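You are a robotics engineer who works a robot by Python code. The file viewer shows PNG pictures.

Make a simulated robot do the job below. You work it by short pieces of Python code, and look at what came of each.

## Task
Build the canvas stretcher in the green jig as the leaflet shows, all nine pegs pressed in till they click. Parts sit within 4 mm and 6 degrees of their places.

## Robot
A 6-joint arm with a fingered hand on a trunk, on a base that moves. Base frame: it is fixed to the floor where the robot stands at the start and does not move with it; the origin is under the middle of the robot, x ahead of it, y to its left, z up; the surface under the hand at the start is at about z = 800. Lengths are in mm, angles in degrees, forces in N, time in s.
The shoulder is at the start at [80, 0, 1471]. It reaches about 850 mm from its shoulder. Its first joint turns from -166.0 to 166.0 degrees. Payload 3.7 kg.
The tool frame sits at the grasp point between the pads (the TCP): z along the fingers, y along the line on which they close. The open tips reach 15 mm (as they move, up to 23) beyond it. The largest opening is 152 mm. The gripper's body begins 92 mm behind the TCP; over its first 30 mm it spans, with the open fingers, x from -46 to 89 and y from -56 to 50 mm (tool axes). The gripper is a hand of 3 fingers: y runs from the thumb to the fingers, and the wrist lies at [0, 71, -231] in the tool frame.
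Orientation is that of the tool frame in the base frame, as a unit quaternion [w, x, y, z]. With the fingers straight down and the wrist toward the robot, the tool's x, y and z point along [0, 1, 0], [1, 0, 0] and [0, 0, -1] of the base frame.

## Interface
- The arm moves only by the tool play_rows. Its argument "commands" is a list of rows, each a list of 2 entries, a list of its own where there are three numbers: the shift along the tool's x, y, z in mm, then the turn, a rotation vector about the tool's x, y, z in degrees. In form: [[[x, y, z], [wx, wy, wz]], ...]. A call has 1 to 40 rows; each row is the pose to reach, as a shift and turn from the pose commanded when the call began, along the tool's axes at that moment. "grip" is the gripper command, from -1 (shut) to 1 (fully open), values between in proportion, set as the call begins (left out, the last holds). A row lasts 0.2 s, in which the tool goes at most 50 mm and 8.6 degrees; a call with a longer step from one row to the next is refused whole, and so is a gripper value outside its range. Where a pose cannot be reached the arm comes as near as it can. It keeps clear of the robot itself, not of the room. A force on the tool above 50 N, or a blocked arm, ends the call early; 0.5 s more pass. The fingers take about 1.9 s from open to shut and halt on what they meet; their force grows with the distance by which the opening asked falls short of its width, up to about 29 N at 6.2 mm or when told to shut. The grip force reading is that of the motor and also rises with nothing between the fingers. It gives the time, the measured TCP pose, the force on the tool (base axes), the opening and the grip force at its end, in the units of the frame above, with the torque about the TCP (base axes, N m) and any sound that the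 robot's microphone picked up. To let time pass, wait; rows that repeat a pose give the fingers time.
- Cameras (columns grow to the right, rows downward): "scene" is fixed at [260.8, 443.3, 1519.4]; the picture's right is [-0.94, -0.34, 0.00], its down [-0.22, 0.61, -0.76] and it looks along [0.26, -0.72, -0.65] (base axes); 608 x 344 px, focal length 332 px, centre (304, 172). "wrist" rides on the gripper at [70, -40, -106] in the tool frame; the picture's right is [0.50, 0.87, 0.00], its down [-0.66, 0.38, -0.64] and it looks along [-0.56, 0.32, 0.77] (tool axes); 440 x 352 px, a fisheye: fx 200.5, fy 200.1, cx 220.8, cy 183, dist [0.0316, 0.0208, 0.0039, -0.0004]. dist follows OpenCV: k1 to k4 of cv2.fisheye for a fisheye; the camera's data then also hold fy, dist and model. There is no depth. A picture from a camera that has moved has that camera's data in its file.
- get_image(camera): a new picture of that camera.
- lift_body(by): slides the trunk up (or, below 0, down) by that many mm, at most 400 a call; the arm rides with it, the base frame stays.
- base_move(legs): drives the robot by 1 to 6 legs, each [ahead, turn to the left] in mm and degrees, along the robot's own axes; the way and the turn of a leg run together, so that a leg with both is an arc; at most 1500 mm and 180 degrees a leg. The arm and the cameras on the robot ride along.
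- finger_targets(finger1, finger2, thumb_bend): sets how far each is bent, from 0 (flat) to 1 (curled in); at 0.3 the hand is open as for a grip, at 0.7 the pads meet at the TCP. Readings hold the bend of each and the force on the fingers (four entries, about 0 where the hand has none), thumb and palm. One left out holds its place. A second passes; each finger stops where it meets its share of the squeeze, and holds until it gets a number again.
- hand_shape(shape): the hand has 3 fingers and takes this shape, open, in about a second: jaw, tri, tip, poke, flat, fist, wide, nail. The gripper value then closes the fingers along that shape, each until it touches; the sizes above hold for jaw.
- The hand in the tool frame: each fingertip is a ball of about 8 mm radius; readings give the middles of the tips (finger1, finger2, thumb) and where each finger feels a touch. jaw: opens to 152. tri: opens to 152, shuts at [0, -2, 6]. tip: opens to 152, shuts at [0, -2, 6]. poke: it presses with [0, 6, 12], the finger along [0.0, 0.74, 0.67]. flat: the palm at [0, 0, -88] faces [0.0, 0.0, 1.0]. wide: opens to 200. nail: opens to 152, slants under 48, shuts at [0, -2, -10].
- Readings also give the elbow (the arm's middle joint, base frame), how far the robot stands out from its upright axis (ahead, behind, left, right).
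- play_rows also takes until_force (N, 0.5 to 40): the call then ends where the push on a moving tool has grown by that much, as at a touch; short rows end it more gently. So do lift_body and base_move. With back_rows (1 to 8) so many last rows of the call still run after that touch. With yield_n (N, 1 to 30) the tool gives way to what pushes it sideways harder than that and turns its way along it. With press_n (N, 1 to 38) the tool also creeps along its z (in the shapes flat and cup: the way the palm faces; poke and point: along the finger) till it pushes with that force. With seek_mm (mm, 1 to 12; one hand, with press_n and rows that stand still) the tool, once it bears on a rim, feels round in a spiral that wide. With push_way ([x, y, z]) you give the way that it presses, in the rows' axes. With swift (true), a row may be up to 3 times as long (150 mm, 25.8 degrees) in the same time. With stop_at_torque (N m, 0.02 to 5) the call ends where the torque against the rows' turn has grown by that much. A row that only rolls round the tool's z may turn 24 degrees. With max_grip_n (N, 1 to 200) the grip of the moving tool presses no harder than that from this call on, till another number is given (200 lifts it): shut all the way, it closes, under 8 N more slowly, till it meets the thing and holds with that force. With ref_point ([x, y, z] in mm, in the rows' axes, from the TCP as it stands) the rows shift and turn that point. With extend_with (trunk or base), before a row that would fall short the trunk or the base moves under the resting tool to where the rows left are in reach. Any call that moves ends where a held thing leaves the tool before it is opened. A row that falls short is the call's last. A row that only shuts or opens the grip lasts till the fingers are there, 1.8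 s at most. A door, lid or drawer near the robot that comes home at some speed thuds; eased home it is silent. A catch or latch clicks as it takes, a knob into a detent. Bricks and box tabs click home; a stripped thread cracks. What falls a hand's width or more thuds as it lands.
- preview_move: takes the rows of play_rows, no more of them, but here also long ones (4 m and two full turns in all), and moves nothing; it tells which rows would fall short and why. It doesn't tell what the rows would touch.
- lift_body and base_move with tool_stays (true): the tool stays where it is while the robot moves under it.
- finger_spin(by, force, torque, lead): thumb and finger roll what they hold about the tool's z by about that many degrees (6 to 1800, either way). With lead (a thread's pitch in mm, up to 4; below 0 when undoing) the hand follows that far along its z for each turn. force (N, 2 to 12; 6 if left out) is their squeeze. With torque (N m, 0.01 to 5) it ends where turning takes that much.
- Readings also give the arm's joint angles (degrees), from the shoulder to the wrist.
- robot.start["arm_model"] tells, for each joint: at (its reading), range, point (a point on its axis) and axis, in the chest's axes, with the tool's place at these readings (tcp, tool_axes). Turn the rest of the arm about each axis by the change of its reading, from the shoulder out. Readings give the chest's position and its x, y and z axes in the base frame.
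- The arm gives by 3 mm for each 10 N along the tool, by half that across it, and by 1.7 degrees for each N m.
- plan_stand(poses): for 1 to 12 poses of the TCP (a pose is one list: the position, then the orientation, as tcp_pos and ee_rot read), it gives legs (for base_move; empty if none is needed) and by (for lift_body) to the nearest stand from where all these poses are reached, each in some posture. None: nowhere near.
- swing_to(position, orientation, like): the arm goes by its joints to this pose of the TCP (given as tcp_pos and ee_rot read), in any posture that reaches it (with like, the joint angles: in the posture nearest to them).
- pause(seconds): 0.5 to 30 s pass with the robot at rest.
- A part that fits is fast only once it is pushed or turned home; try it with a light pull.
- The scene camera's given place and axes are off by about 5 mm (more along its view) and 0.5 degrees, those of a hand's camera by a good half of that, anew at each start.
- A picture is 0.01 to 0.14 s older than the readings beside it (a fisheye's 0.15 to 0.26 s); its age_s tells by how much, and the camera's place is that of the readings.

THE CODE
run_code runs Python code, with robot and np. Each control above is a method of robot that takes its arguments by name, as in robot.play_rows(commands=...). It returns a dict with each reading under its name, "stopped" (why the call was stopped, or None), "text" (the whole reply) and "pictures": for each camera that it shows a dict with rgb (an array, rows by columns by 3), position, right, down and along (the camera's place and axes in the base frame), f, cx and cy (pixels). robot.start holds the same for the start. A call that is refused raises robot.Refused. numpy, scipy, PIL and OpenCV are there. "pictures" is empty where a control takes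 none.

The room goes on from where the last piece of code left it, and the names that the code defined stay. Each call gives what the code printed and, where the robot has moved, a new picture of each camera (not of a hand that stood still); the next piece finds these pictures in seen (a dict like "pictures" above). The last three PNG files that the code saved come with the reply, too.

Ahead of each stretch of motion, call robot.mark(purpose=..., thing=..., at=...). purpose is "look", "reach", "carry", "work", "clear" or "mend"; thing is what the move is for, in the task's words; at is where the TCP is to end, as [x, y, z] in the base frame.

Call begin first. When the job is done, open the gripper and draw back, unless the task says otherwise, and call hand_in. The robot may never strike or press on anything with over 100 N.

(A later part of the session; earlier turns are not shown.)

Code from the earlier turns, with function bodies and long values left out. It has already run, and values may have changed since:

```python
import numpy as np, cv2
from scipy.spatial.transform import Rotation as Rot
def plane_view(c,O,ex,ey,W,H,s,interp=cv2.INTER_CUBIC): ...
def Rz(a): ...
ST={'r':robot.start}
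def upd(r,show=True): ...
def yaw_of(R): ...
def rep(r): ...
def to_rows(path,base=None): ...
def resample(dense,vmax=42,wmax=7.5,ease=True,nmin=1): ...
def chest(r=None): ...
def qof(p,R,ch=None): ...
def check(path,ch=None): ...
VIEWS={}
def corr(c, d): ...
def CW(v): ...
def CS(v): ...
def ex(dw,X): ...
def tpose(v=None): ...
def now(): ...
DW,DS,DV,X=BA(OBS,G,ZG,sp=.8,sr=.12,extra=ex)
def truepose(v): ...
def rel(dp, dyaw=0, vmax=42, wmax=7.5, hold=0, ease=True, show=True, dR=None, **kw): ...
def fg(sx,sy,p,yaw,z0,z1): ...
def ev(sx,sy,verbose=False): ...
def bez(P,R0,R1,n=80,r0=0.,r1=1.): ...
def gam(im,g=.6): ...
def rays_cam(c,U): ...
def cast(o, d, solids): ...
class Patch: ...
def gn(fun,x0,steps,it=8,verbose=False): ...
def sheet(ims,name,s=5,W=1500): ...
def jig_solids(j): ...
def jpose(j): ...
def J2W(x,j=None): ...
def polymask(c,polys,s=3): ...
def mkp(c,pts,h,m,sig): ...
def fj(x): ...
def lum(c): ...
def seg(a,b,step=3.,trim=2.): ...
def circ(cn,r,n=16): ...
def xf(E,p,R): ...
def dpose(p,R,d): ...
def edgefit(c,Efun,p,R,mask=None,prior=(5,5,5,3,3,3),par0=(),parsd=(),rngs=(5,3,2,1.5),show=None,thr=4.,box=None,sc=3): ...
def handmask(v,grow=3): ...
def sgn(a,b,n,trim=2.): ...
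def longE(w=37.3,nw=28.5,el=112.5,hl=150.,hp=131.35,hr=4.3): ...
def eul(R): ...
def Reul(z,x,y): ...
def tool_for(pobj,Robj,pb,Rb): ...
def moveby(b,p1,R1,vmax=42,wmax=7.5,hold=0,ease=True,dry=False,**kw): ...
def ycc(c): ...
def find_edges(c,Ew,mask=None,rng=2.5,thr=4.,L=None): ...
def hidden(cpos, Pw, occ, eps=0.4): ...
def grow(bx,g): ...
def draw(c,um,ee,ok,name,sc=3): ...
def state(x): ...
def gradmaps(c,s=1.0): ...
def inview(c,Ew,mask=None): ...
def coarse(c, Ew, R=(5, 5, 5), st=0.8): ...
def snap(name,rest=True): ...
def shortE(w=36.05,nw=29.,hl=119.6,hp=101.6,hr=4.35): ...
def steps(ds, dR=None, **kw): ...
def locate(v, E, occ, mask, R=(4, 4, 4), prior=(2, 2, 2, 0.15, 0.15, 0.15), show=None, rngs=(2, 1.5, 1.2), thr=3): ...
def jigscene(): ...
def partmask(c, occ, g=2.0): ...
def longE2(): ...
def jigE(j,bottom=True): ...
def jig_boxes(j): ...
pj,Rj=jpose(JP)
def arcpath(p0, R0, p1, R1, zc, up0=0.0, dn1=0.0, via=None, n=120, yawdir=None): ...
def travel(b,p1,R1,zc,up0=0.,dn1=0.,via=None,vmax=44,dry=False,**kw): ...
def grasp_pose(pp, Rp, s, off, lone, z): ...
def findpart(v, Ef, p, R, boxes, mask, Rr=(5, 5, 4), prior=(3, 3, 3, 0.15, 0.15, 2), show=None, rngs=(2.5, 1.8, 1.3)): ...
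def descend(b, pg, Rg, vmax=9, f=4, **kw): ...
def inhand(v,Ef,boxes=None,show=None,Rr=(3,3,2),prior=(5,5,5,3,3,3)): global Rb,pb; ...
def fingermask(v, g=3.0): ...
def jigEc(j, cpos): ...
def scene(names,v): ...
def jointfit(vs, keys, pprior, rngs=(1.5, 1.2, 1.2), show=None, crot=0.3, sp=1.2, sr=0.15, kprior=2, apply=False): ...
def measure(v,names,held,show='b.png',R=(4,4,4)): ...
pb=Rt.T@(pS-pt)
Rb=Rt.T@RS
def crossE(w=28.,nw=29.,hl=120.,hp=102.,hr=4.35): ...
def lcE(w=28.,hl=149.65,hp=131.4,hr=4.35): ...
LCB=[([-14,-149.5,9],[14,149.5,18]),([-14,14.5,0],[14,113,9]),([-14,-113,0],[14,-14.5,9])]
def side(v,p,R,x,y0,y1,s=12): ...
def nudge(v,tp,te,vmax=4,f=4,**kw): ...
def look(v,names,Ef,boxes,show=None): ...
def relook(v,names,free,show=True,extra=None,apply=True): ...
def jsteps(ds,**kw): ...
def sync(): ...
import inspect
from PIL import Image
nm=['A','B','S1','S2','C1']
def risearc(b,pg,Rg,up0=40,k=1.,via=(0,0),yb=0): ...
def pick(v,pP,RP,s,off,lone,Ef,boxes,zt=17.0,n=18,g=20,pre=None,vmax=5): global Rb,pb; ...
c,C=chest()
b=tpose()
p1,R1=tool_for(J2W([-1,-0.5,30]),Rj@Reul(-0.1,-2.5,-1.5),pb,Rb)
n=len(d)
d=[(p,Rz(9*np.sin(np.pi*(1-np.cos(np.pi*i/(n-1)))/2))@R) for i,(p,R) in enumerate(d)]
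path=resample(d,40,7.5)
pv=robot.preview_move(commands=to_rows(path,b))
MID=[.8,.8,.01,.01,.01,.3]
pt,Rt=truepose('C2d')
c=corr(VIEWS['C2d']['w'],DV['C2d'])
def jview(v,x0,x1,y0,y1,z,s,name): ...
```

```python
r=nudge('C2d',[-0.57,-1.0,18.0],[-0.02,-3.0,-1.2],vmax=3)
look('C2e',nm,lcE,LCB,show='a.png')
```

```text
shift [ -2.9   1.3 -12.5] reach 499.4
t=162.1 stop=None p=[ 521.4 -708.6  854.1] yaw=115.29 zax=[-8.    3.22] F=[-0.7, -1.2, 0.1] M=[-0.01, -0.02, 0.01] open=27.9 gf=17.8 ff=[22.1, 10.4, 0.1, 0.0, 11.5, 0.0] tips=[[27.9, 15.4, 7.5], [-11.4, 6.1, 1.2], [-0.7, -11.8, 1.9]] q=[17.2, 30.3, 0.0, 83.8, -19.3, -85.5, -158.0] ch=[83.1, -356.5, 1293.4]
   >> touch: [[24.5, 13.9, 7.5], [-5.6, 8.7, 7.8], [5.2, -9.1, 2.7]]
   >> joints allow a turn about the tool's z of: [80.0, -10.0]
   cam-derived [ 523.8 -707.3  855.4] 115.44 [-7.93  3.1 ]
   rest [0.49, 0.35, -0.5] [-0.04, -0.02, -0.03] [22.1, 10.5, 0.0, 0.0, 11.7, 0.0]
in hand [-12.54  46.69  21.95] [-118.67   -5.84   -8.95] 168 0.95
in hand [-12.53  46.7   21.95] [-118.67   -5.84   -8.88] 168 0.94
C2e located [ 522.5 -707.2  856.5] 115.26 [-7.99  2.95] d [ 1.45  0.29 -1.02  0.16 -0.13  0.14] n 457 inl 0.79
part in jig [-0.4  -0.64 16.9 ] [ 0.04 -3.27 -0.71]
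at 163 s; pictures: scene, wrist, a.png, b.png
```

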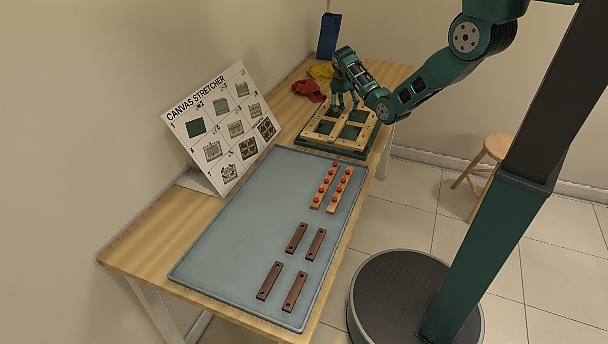

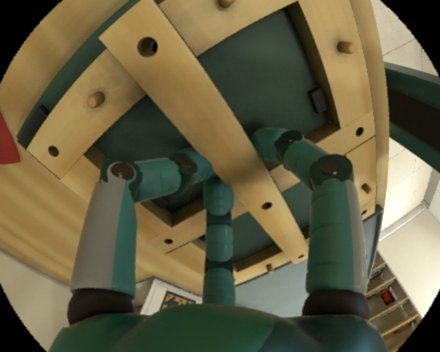

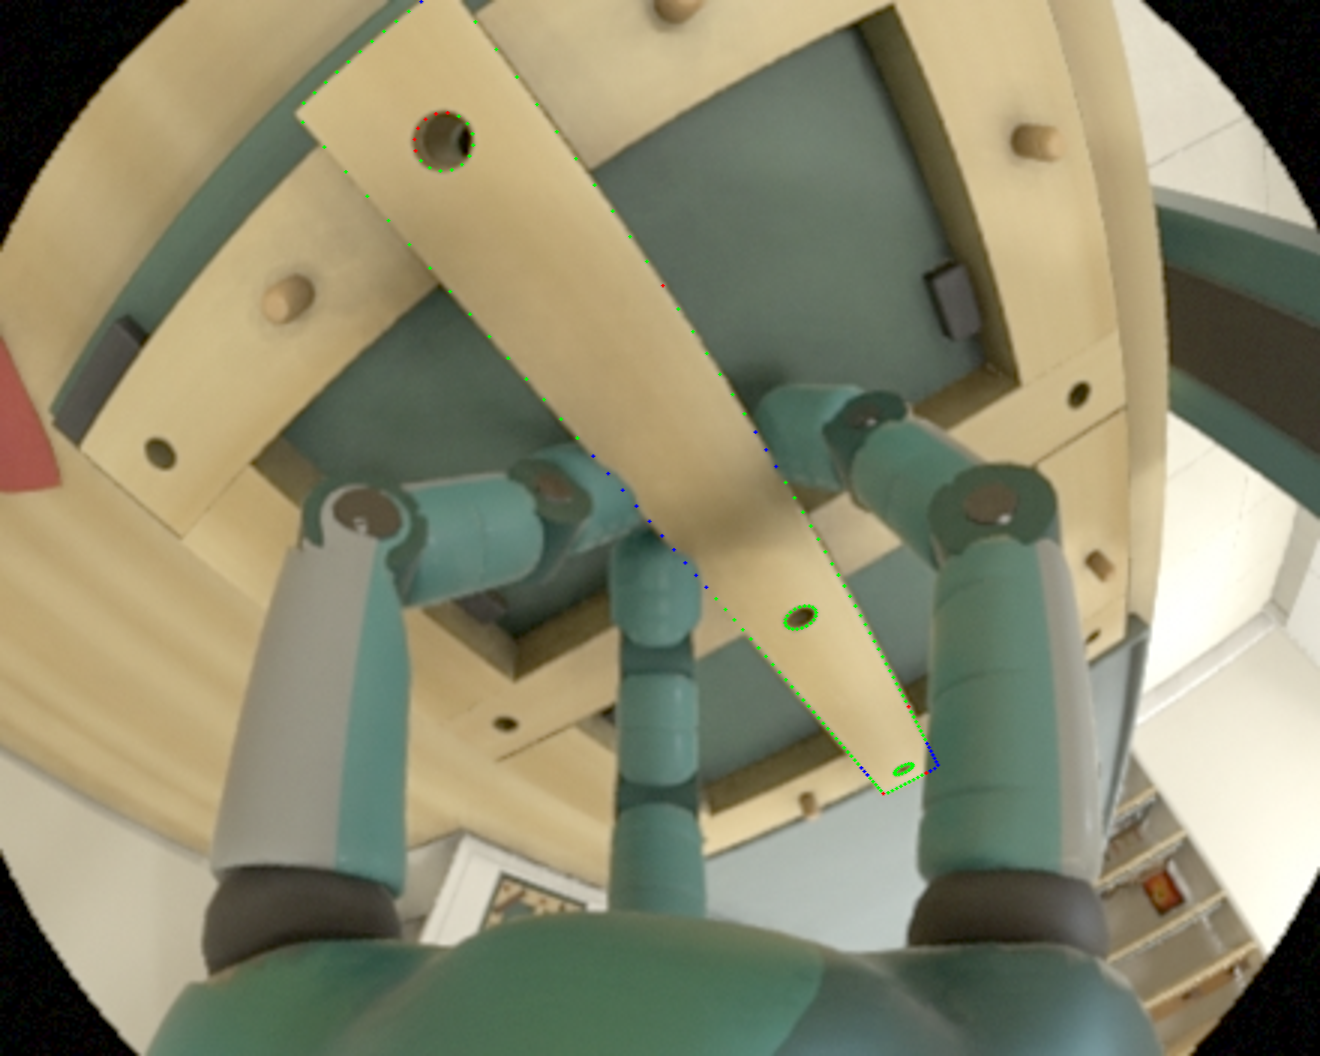

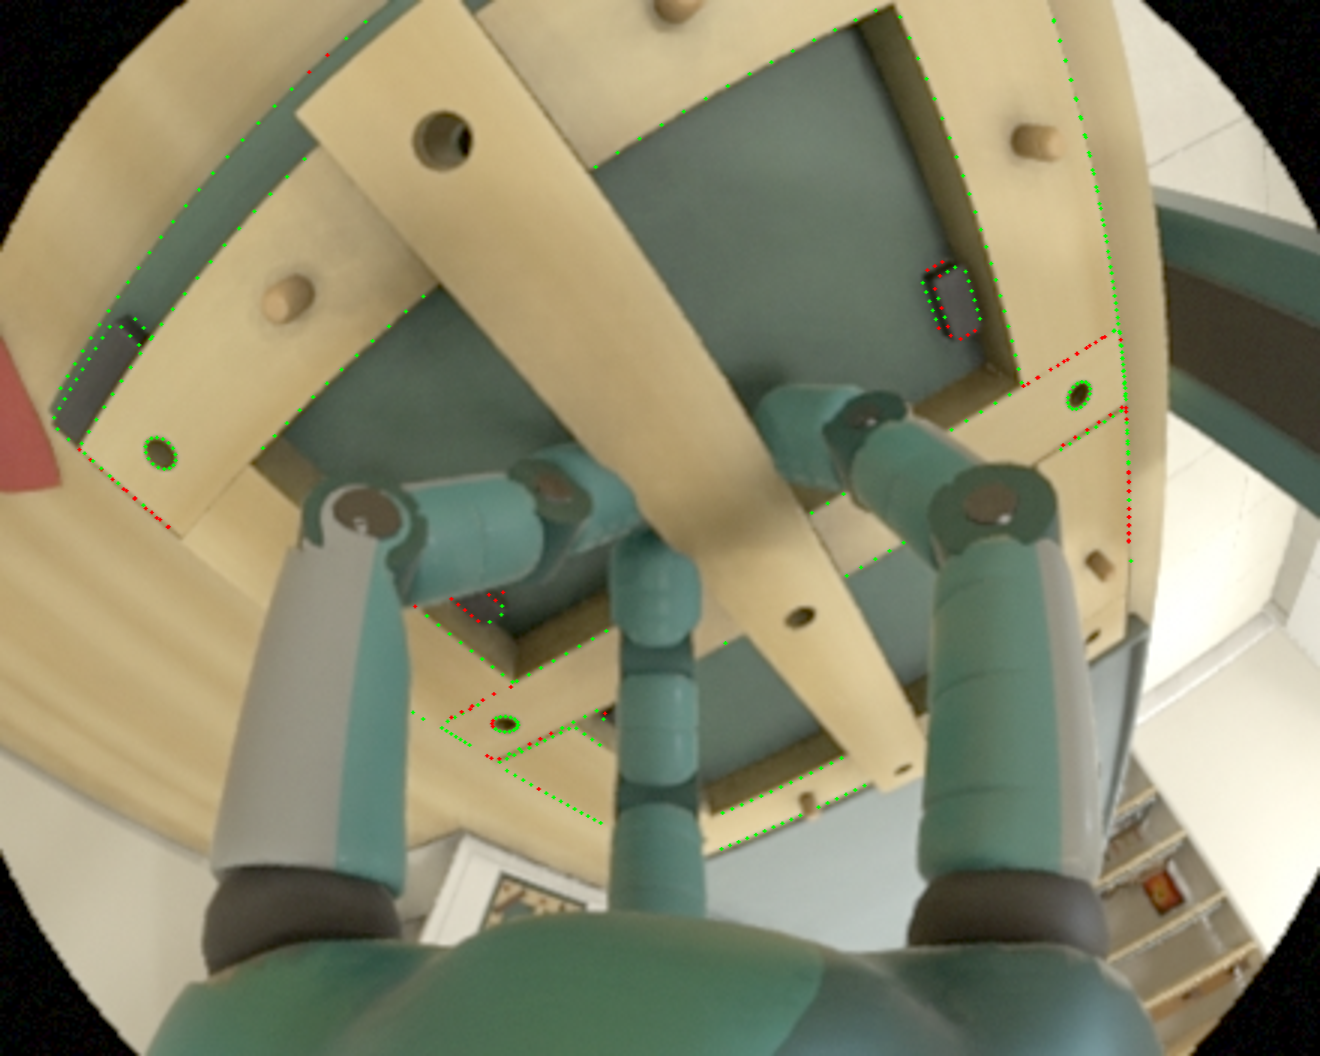

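```python
r=jsteps([(-.1,0,-2),(-.2,0,-4),(-.2,0,-6),(-.2,0,-8),(-.2,0,-9.7)],until_force=3)
look('C2f',nm,lcE,LCB,show='a.png')
```

```text
t=164.1 stop=None p=[ 520.2 -707.6  845.8] yaw=115.29 zax=[-8.    3.22] F=[0.9, -0.6, -0.1] M=[0.06, 0.0, 0.04] open=28.1 gf=17.6 ff=[22.1, 10.9, 0.0, 0.1, 11.5, 0.0] tips=[[27.9, 15.4, 7.5], [-10.5, 6.9, 1.1], [-0.7, -11.8, 1.9]] q=[17.3, 29.7, 0.0, 82.7, -19.2, -84.0, -157.6] ch=[83.2, -356.3, 1293.4]
   >> touch: [[24.3, 14.3, 6.8], [-6.3, 7.2, 8.0], [4.9, -8.3, 3.3]]
   >> joints allow a turn about the tool's z of: [100.0, -10.0]
   cam-derived [ 521.4 -706.2  845. ] 115.5 [-8.07  3.28]
   rest [0.43, 0.1, 0.53] [0.02, 0.03, 0.04] [22.1, 11.1, 0.1, 0.0, 11.2, 0.0]
in hand [-12.41  47.01  20.73] [-118.46   -4.4    -8.56] 163 0.94
in hand [-12.4   47.01  20.73] [-118.46   -4.4    -8.53] 163 0.94
C2f located [ 521.6 -707.5  847.2] 115.36 [-7.97  3.11] d [ 0.05  0.98 -2.46  0.11 -0.26  0.02] n 450 inl 0.75
part in jig [-1.45 -0.82  8.97] [ 0.13 -1.64 -0.38]
at 165 s; pictures: scene, wrist, a.png, b.png
```

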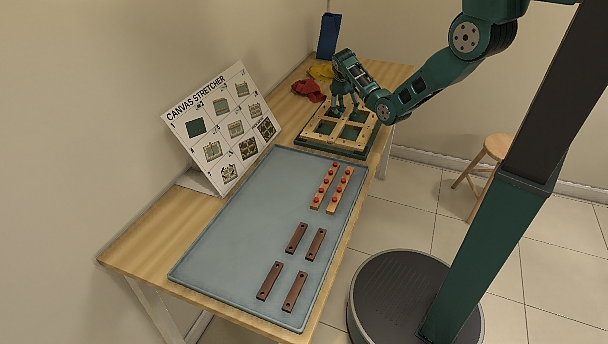

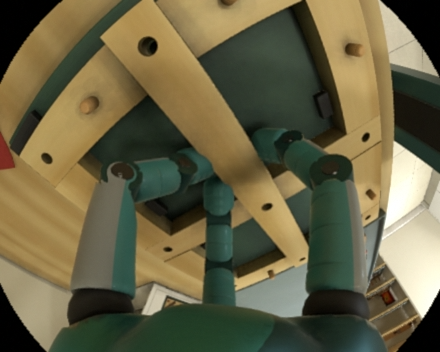

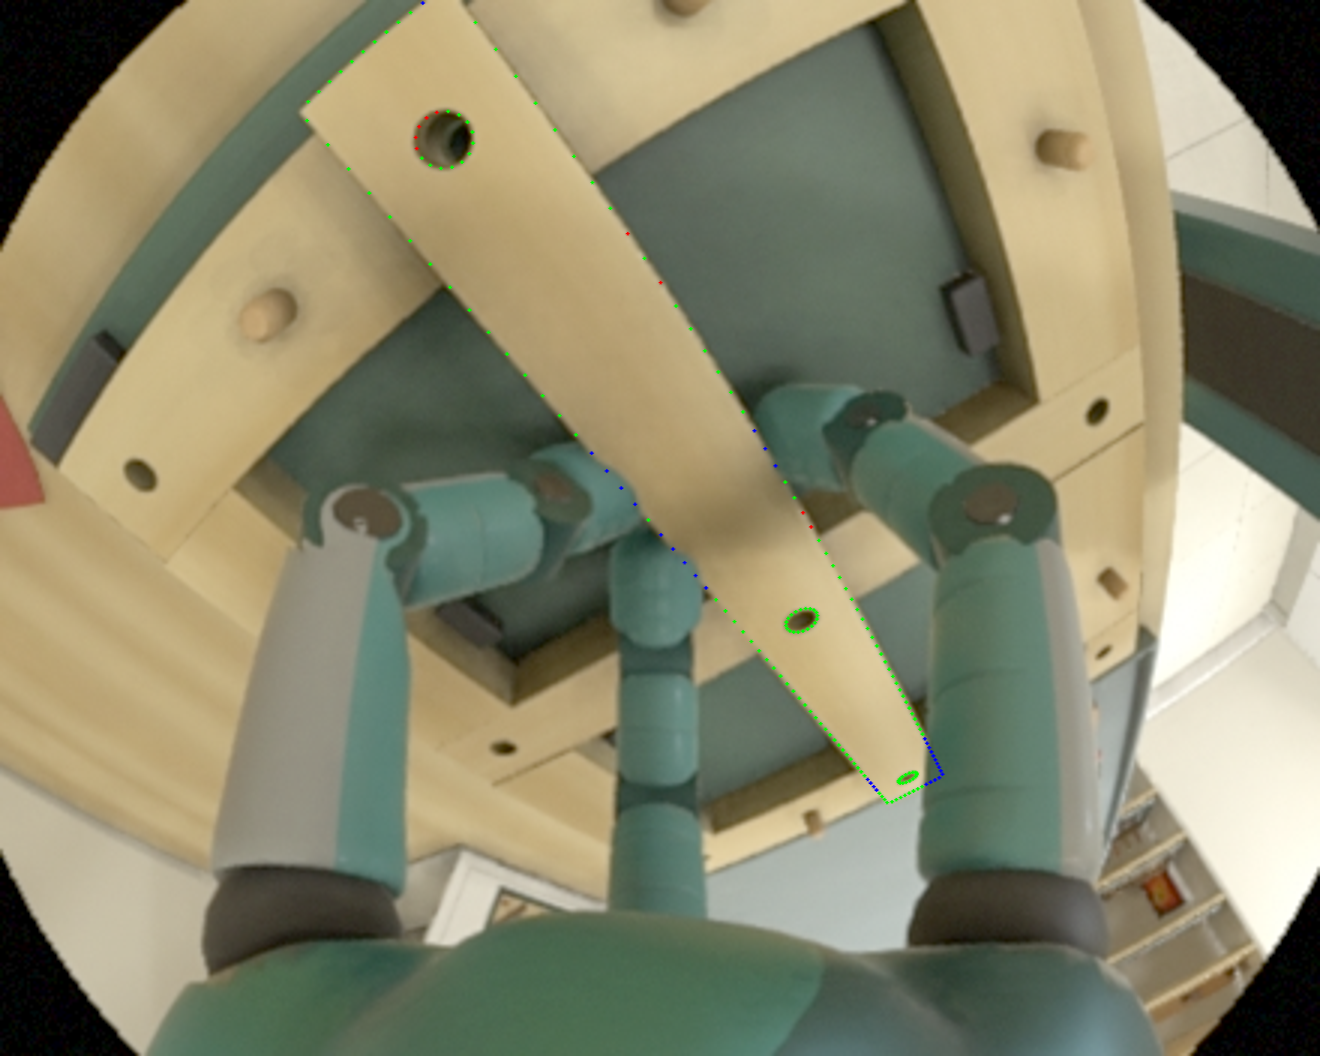

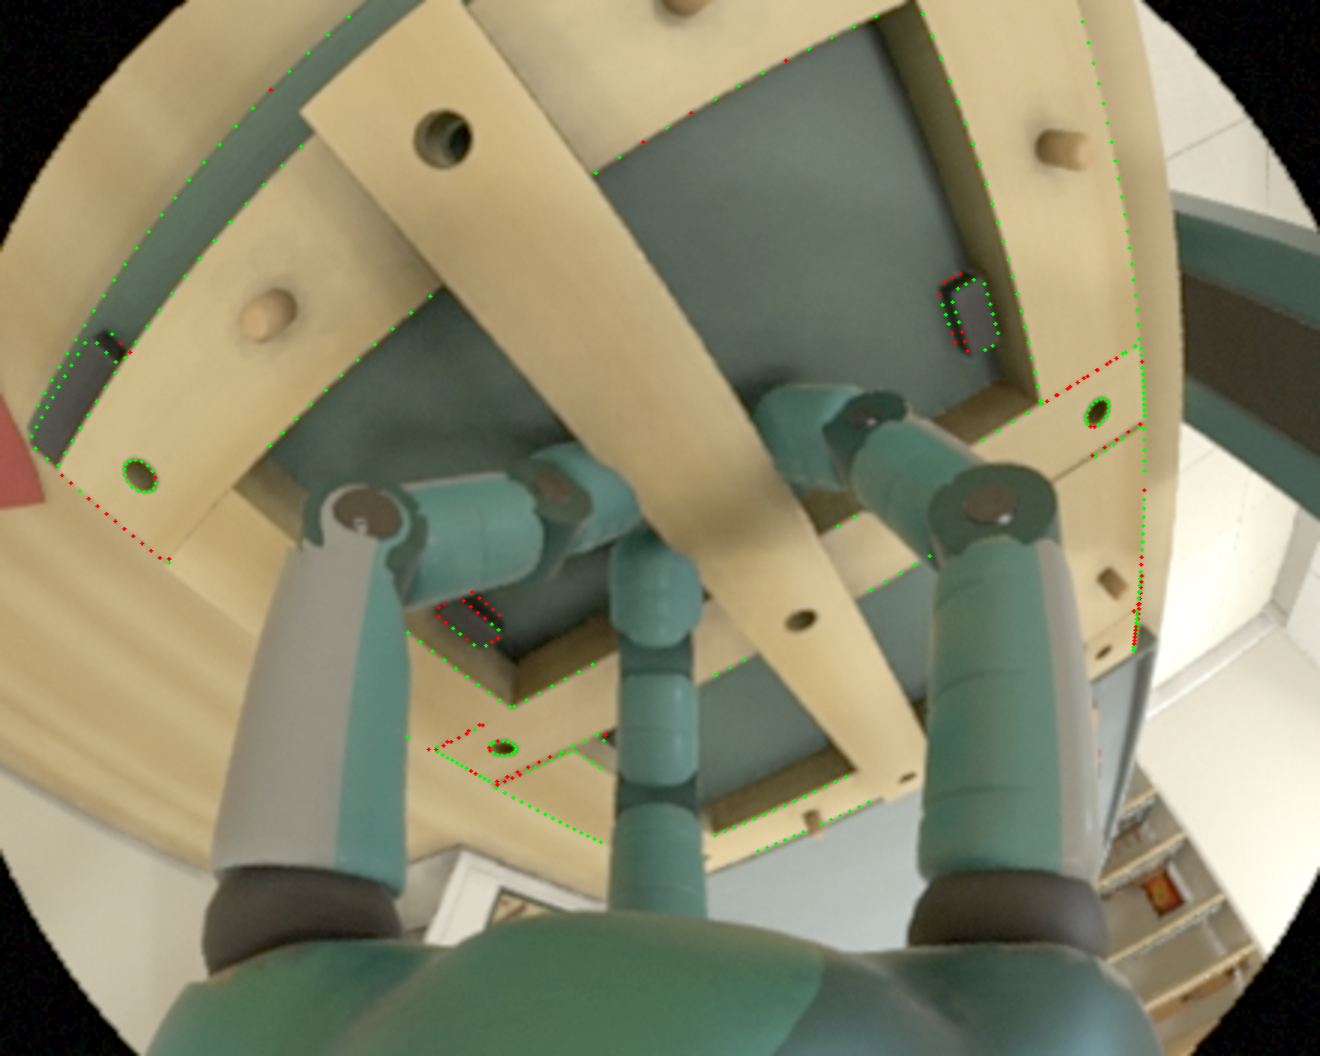

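```python
r=jsteps([(.6,.2,-.2),(1.1,.3,-.5),(1.1,.3,-1.5)],until_force=4)
look('C2g',nm,lcE,LCB,show='a.png')
```

```text
t=165.7 stop=None p=[ 522.1 -707.3  843.7] yaw=115.52 zax=[-7.98  3.09] F=[0.2, -0.1, 0.4] M=[-0.02, 0.01, 0.03] open=28.1 gf=17.8 ff=[22.7, 10.4, 0.0, 0.0, 12.1, 0.0] tips=[[27.9, 15.4, 7.5], [-10.5, 6.9, 1.1], [-0.7, -11.8, 1.9]] q=[17.1, 29.7, 0.0, 82.3, -19.4, -83.7, -157.3] ch=[83.2, -356.4, 1293.4]
   >> touch: [[23.7, 14.2, 7.3], [-5.1, 8.8, 8.1], [5.3, -9.4, 3.7]]
   >> joints allow a turn about the tool's z of: [100.0, -10.0]
   cam-derived [ 524.  -705.9  843.7] 115.41 [-8.02  3.27]
   rest [-0.21, -0.17, -0.63] [-0.02, -0.02, 0.07] [22.7, 10.5, 0.0, 0.0, 12.0, 0.0]
in hand [-12.47  47.03  20.87] [-118.61   -4.65   -8.73] 166 0.95
in hand [-12.48  47.02  20.87] [-118.61   -4.65   -8.75] 166 0.95
C2g located [ 522.3 -706.5  844.9] 115.39 [-7.88  3.02] d [ 1.76  0.04 -1.96  0.13 -0.2  -0.1 ] n 457 inl 0.69
part in jig [-0.66  0.26  6.46] [ 0.03 -1.99 -0.7 ]
at 166 s; pictures: scene, wrist, a.png, b.png
```

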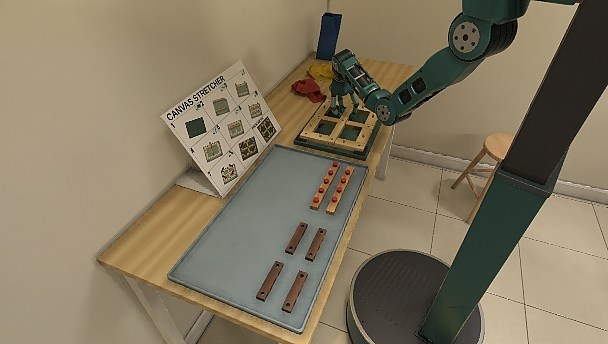

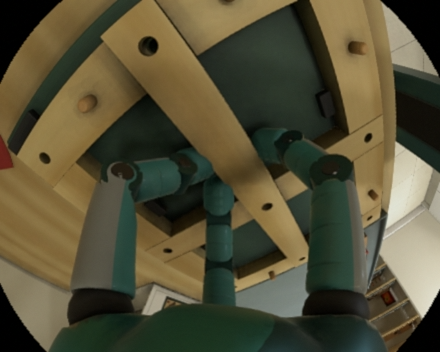

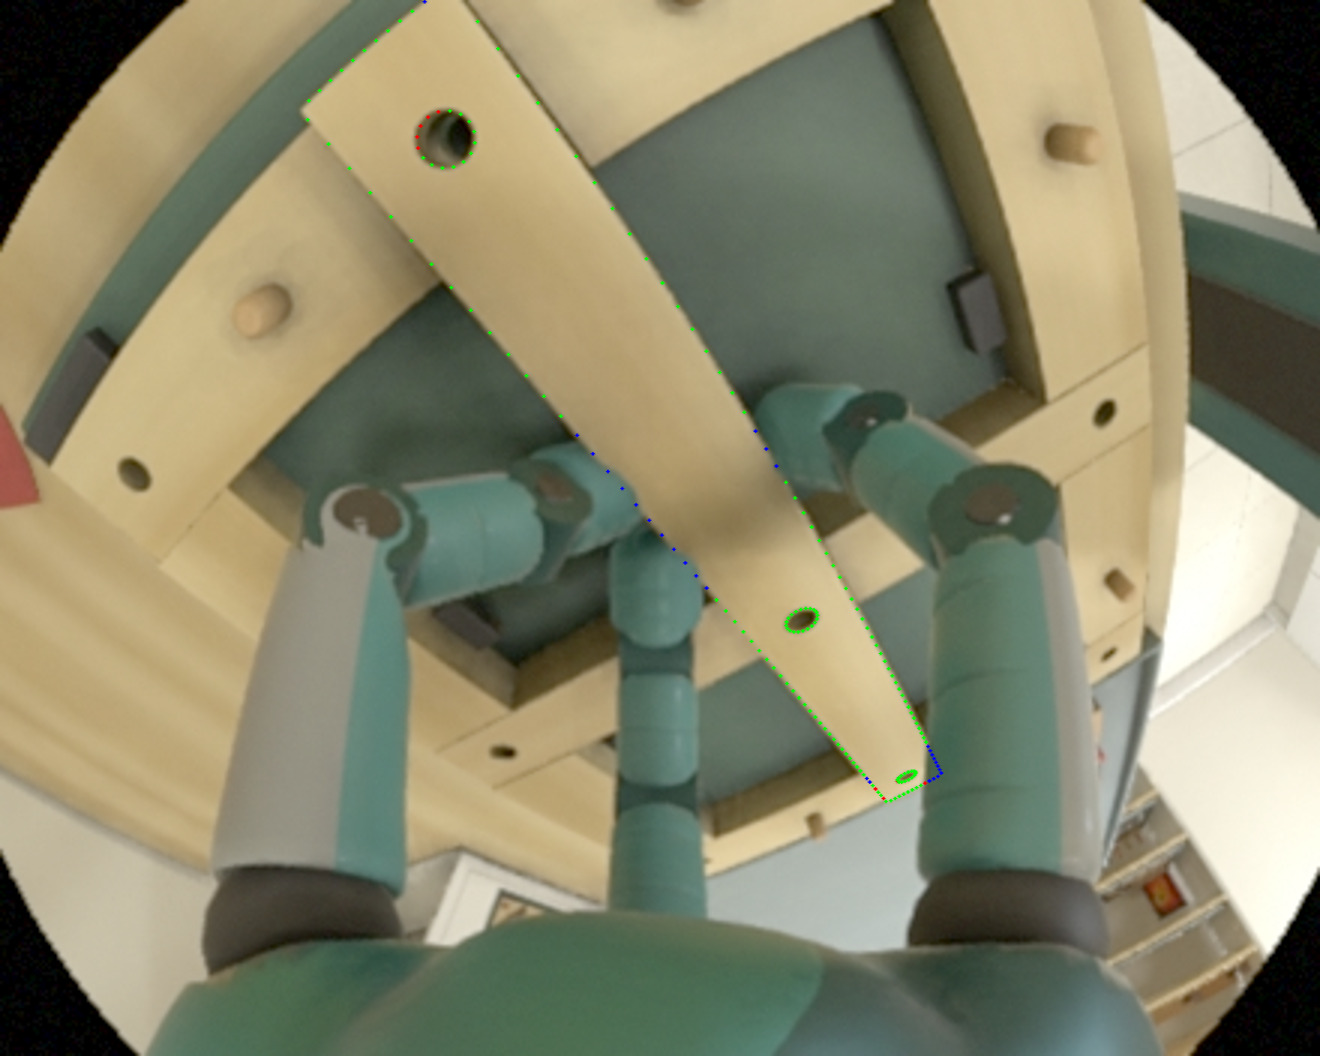

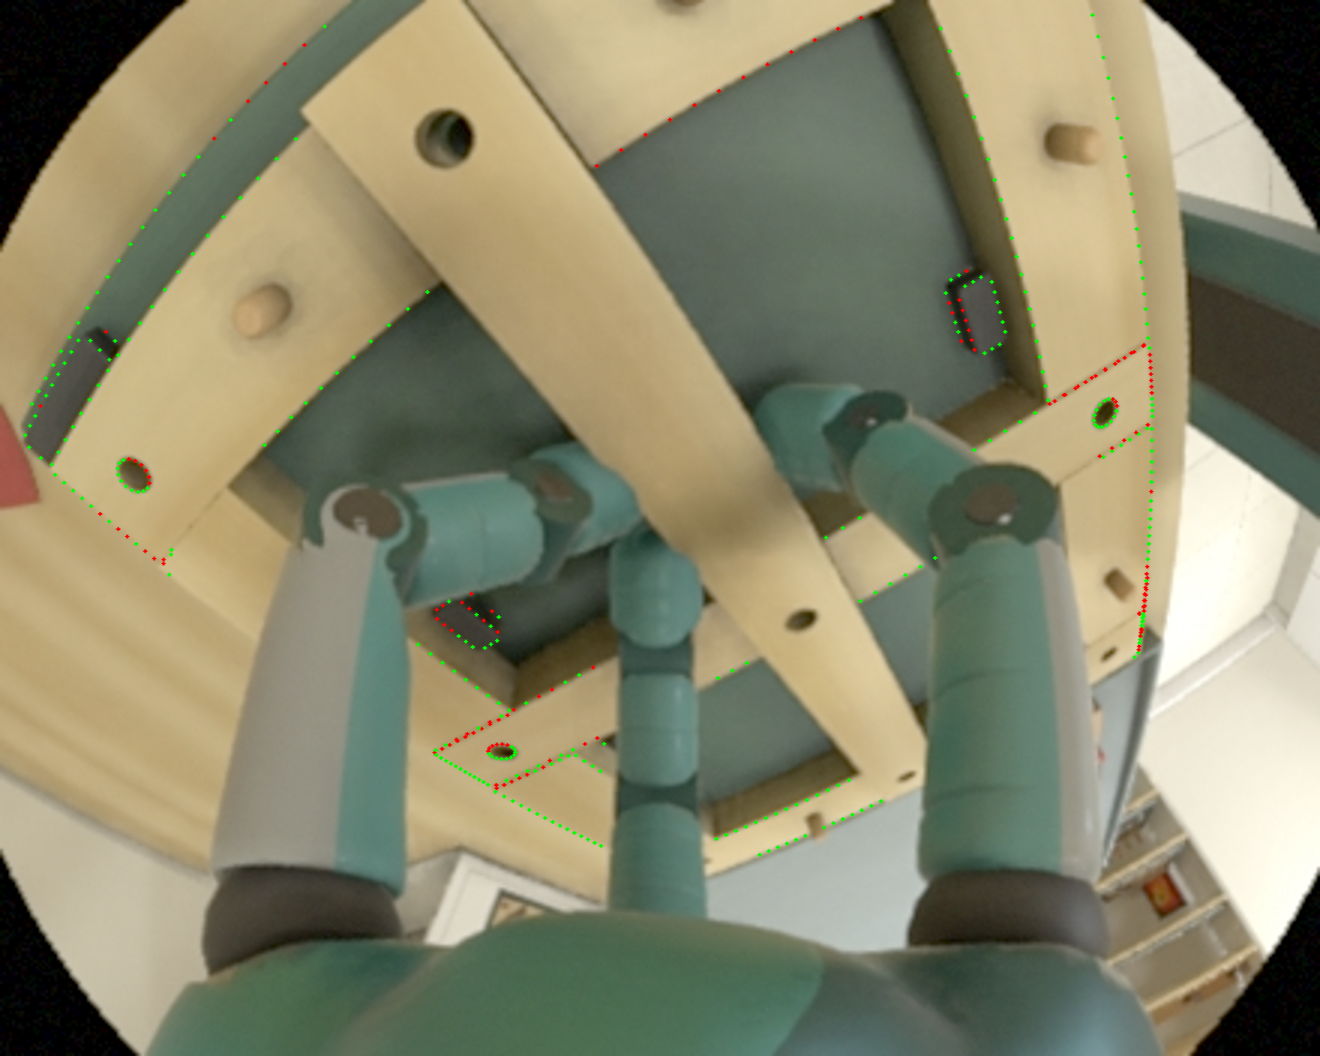

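```python
r=jsteps([(.1,.2,-1.3),(.2,.3,-2.6),(.2,.3,-4.0)],until_force=3)
look('C2h',nm,lcE,LCB,show='a.png')
```

```text
t=167.3 stop=None p=[ 522.6 -707.6  839.5] yaw=115.52 zax=[-7.98  3.09] F=[-0.3, 0.2, -0.1] M=[0.04, -0.01, 0.03] open=28.1 gf=17.7 ff=[22.8, 11.1, 0.0, 0.1, 11.5, 0.0] tips=[[27.9, 15.4, 7.5], [-10.5, 6.9, 1.1], [-0.7, -11.8, 1.9]] q=[17.1, 29.5, 0.0, 81.7, -19.3, -82.9, -157.1] ch=[83.0, -356.3, 1293.4]
   >> touch: [[23.9, 13.2, 7.4], [-4.6, 7.7, 7.6], [5.0, -10.1, 4.3]]
   >> joints allow a turn about the tool's z of: [100.0, -10.0]
   cam-derived [ 522.9 -706.4  840.6] 115.42 [-8.09  3.21]
   rest [-0.19, 0.24, -0.06] [0.05, -0.01, 0.04] [22.7, 11.2, 0.0, 0.0, 11.5, 0.0]
in hand [-12.46  47.13  20.39] [-118.54   -4.07   -8.7 ] 164 0.93
in hand [-12.46  47.13  20.39] [-118.54   -4.07   -8.7 ] 164 0.93
C2h located [ 522.7 -706.6  841.4] 115.3 [-8.04  3.13] d [ 0.46  0.38 -0.78  0.06 -0.15  0.04] n 454 inl 0.67
part in jig [-0.33  0.29  3.5 ] [-0.05 -1.31 -0.48]
at 168 s; pictures: scene, wrist, a.png, b.png
```

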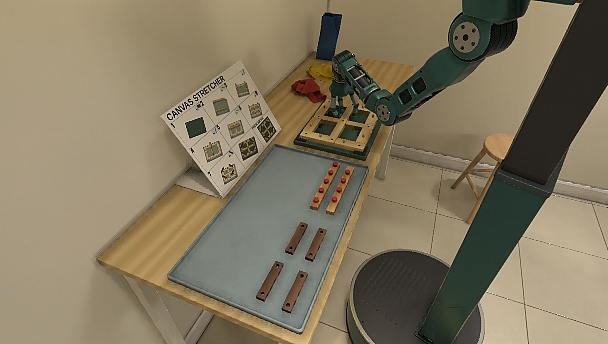

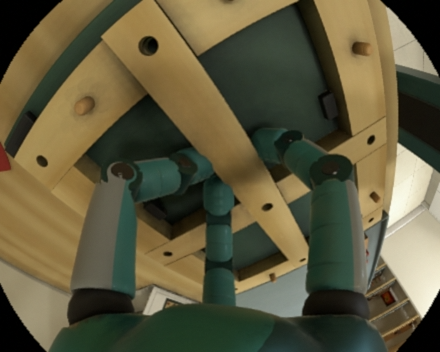

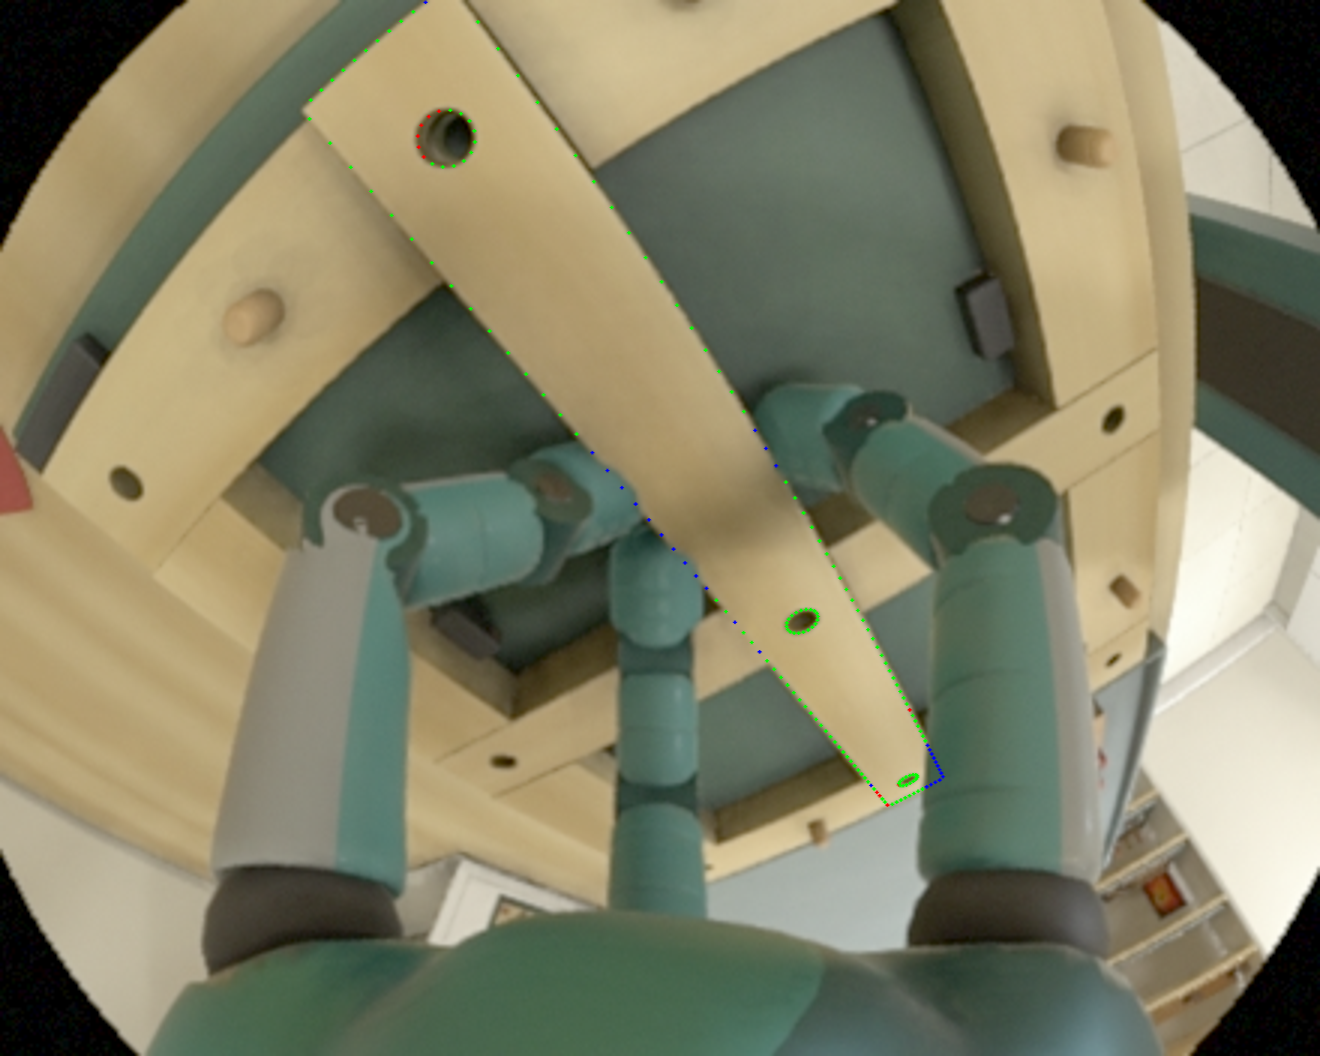

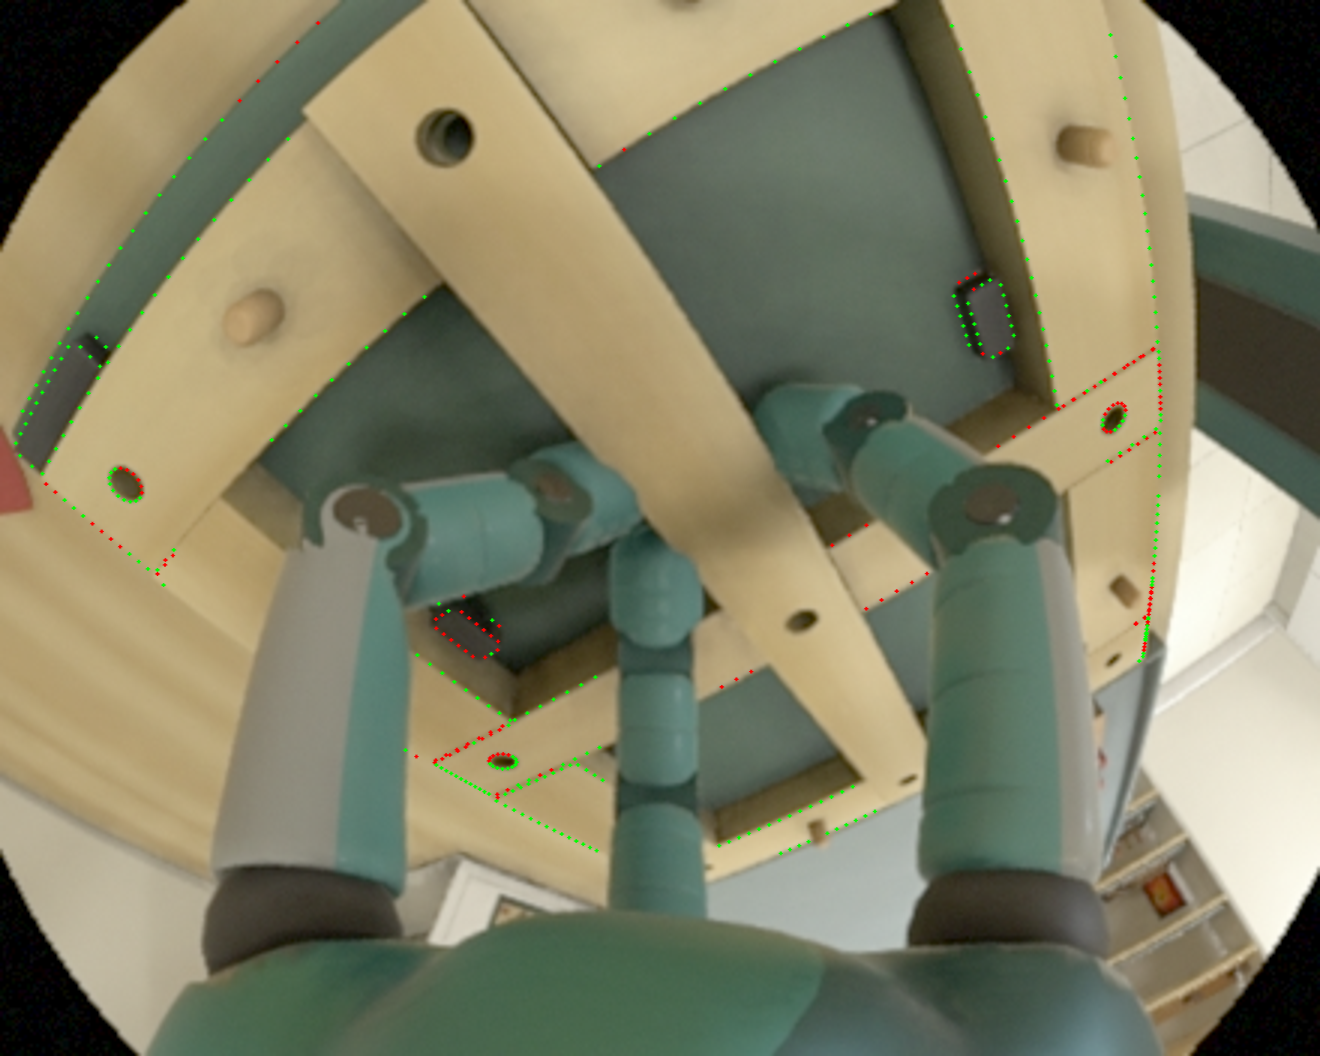

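```python
pt,Rt=truepose('C2h');piv=pt+Rt@(pb+Rb@np.array([0,-48,12.]))
dR=Rot.from_rotvec(Rj@np.array([-2.3,-3.0,0]),degrees=True).as_matrix()
p1=piv+dR@(pt-piv)+Rj@np.array([-.3,-.1,-3.3]);print(np.round(p1-pt,2))
r=descend((pt,Rt),p1,dR@Rt,vmax=.8,f=3)
look('C2i',nm,lcE,LCB,show='a.png')
pt,Rt=truepose('C2i')
for t in([30.5,16.5,6],[-28.6,16.4,6.1],[-.2,-34.4,6.6]): print(np.round(Rj.T@(pt+Rt@np.array(t)-pj),1))
```

```text
[-0.48  0.06 -2.55]
t=169.1 stop=None p=[ 522.5 -706.4  836.3] yaw=115.35 zax=[-5.12  0.84] F=[0.1, 1.0, -0.2] M=[0.06, 0.01, 0.0] open=28.2 gf=18.0 ff=[23.0, 12.6, 0.1, 0.0, 10.3, 0.1] tips=[[27.9, 15.4, 7.5], [-10.5, 6.9, 1.1], [-0.7, -11.8, 1.9]] q=[17.0, 26.7, 0.0, 85.4, -19.7, -80.3, -155.9] ch=[82.9, -356.3, 1293.4]
   >> touch: [[24.8, 14.1, 8.0], [-4.5, 8.4, 8.0], [5.2, -9.6, 4.1]]
   >> joints allow a turn about the tool's z of: [90.0, -10.0]
   cam-derived [ 523.2 -706.2  836.4] 115.46 [-4.98  0.9 ]
   rest [-0.1, -0.22, -0.38] [0.04, -0.02, 0.04] [23.0, 12.2, 0.1, 0.1, 10.6, 0.0]
in hand [-12.22  48.1   17.65] [-118.03   -0.72   -8.26] 158 0.89
in hand [-12.2   48.11  17.65] [-118.03   -0.72   -8.19] 157 0.9
C2i located [ 522.7 -706.6  838.6] 115.38 [-5.    0.82] d [ 0.52  0.8  -1.85  0.07 -0.07  0.06] n 448 inl 0.71
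part in jig [0.31 0.35 0.93] [-0.03 -0.11 -3.15]
[-21.5 -47.7  14. ]
[ 30.6 -20.1   9.6]
[ 29.2 -78.3   8.6]
at 170 s; pictures: scene, wrist, a.png, b.png
```

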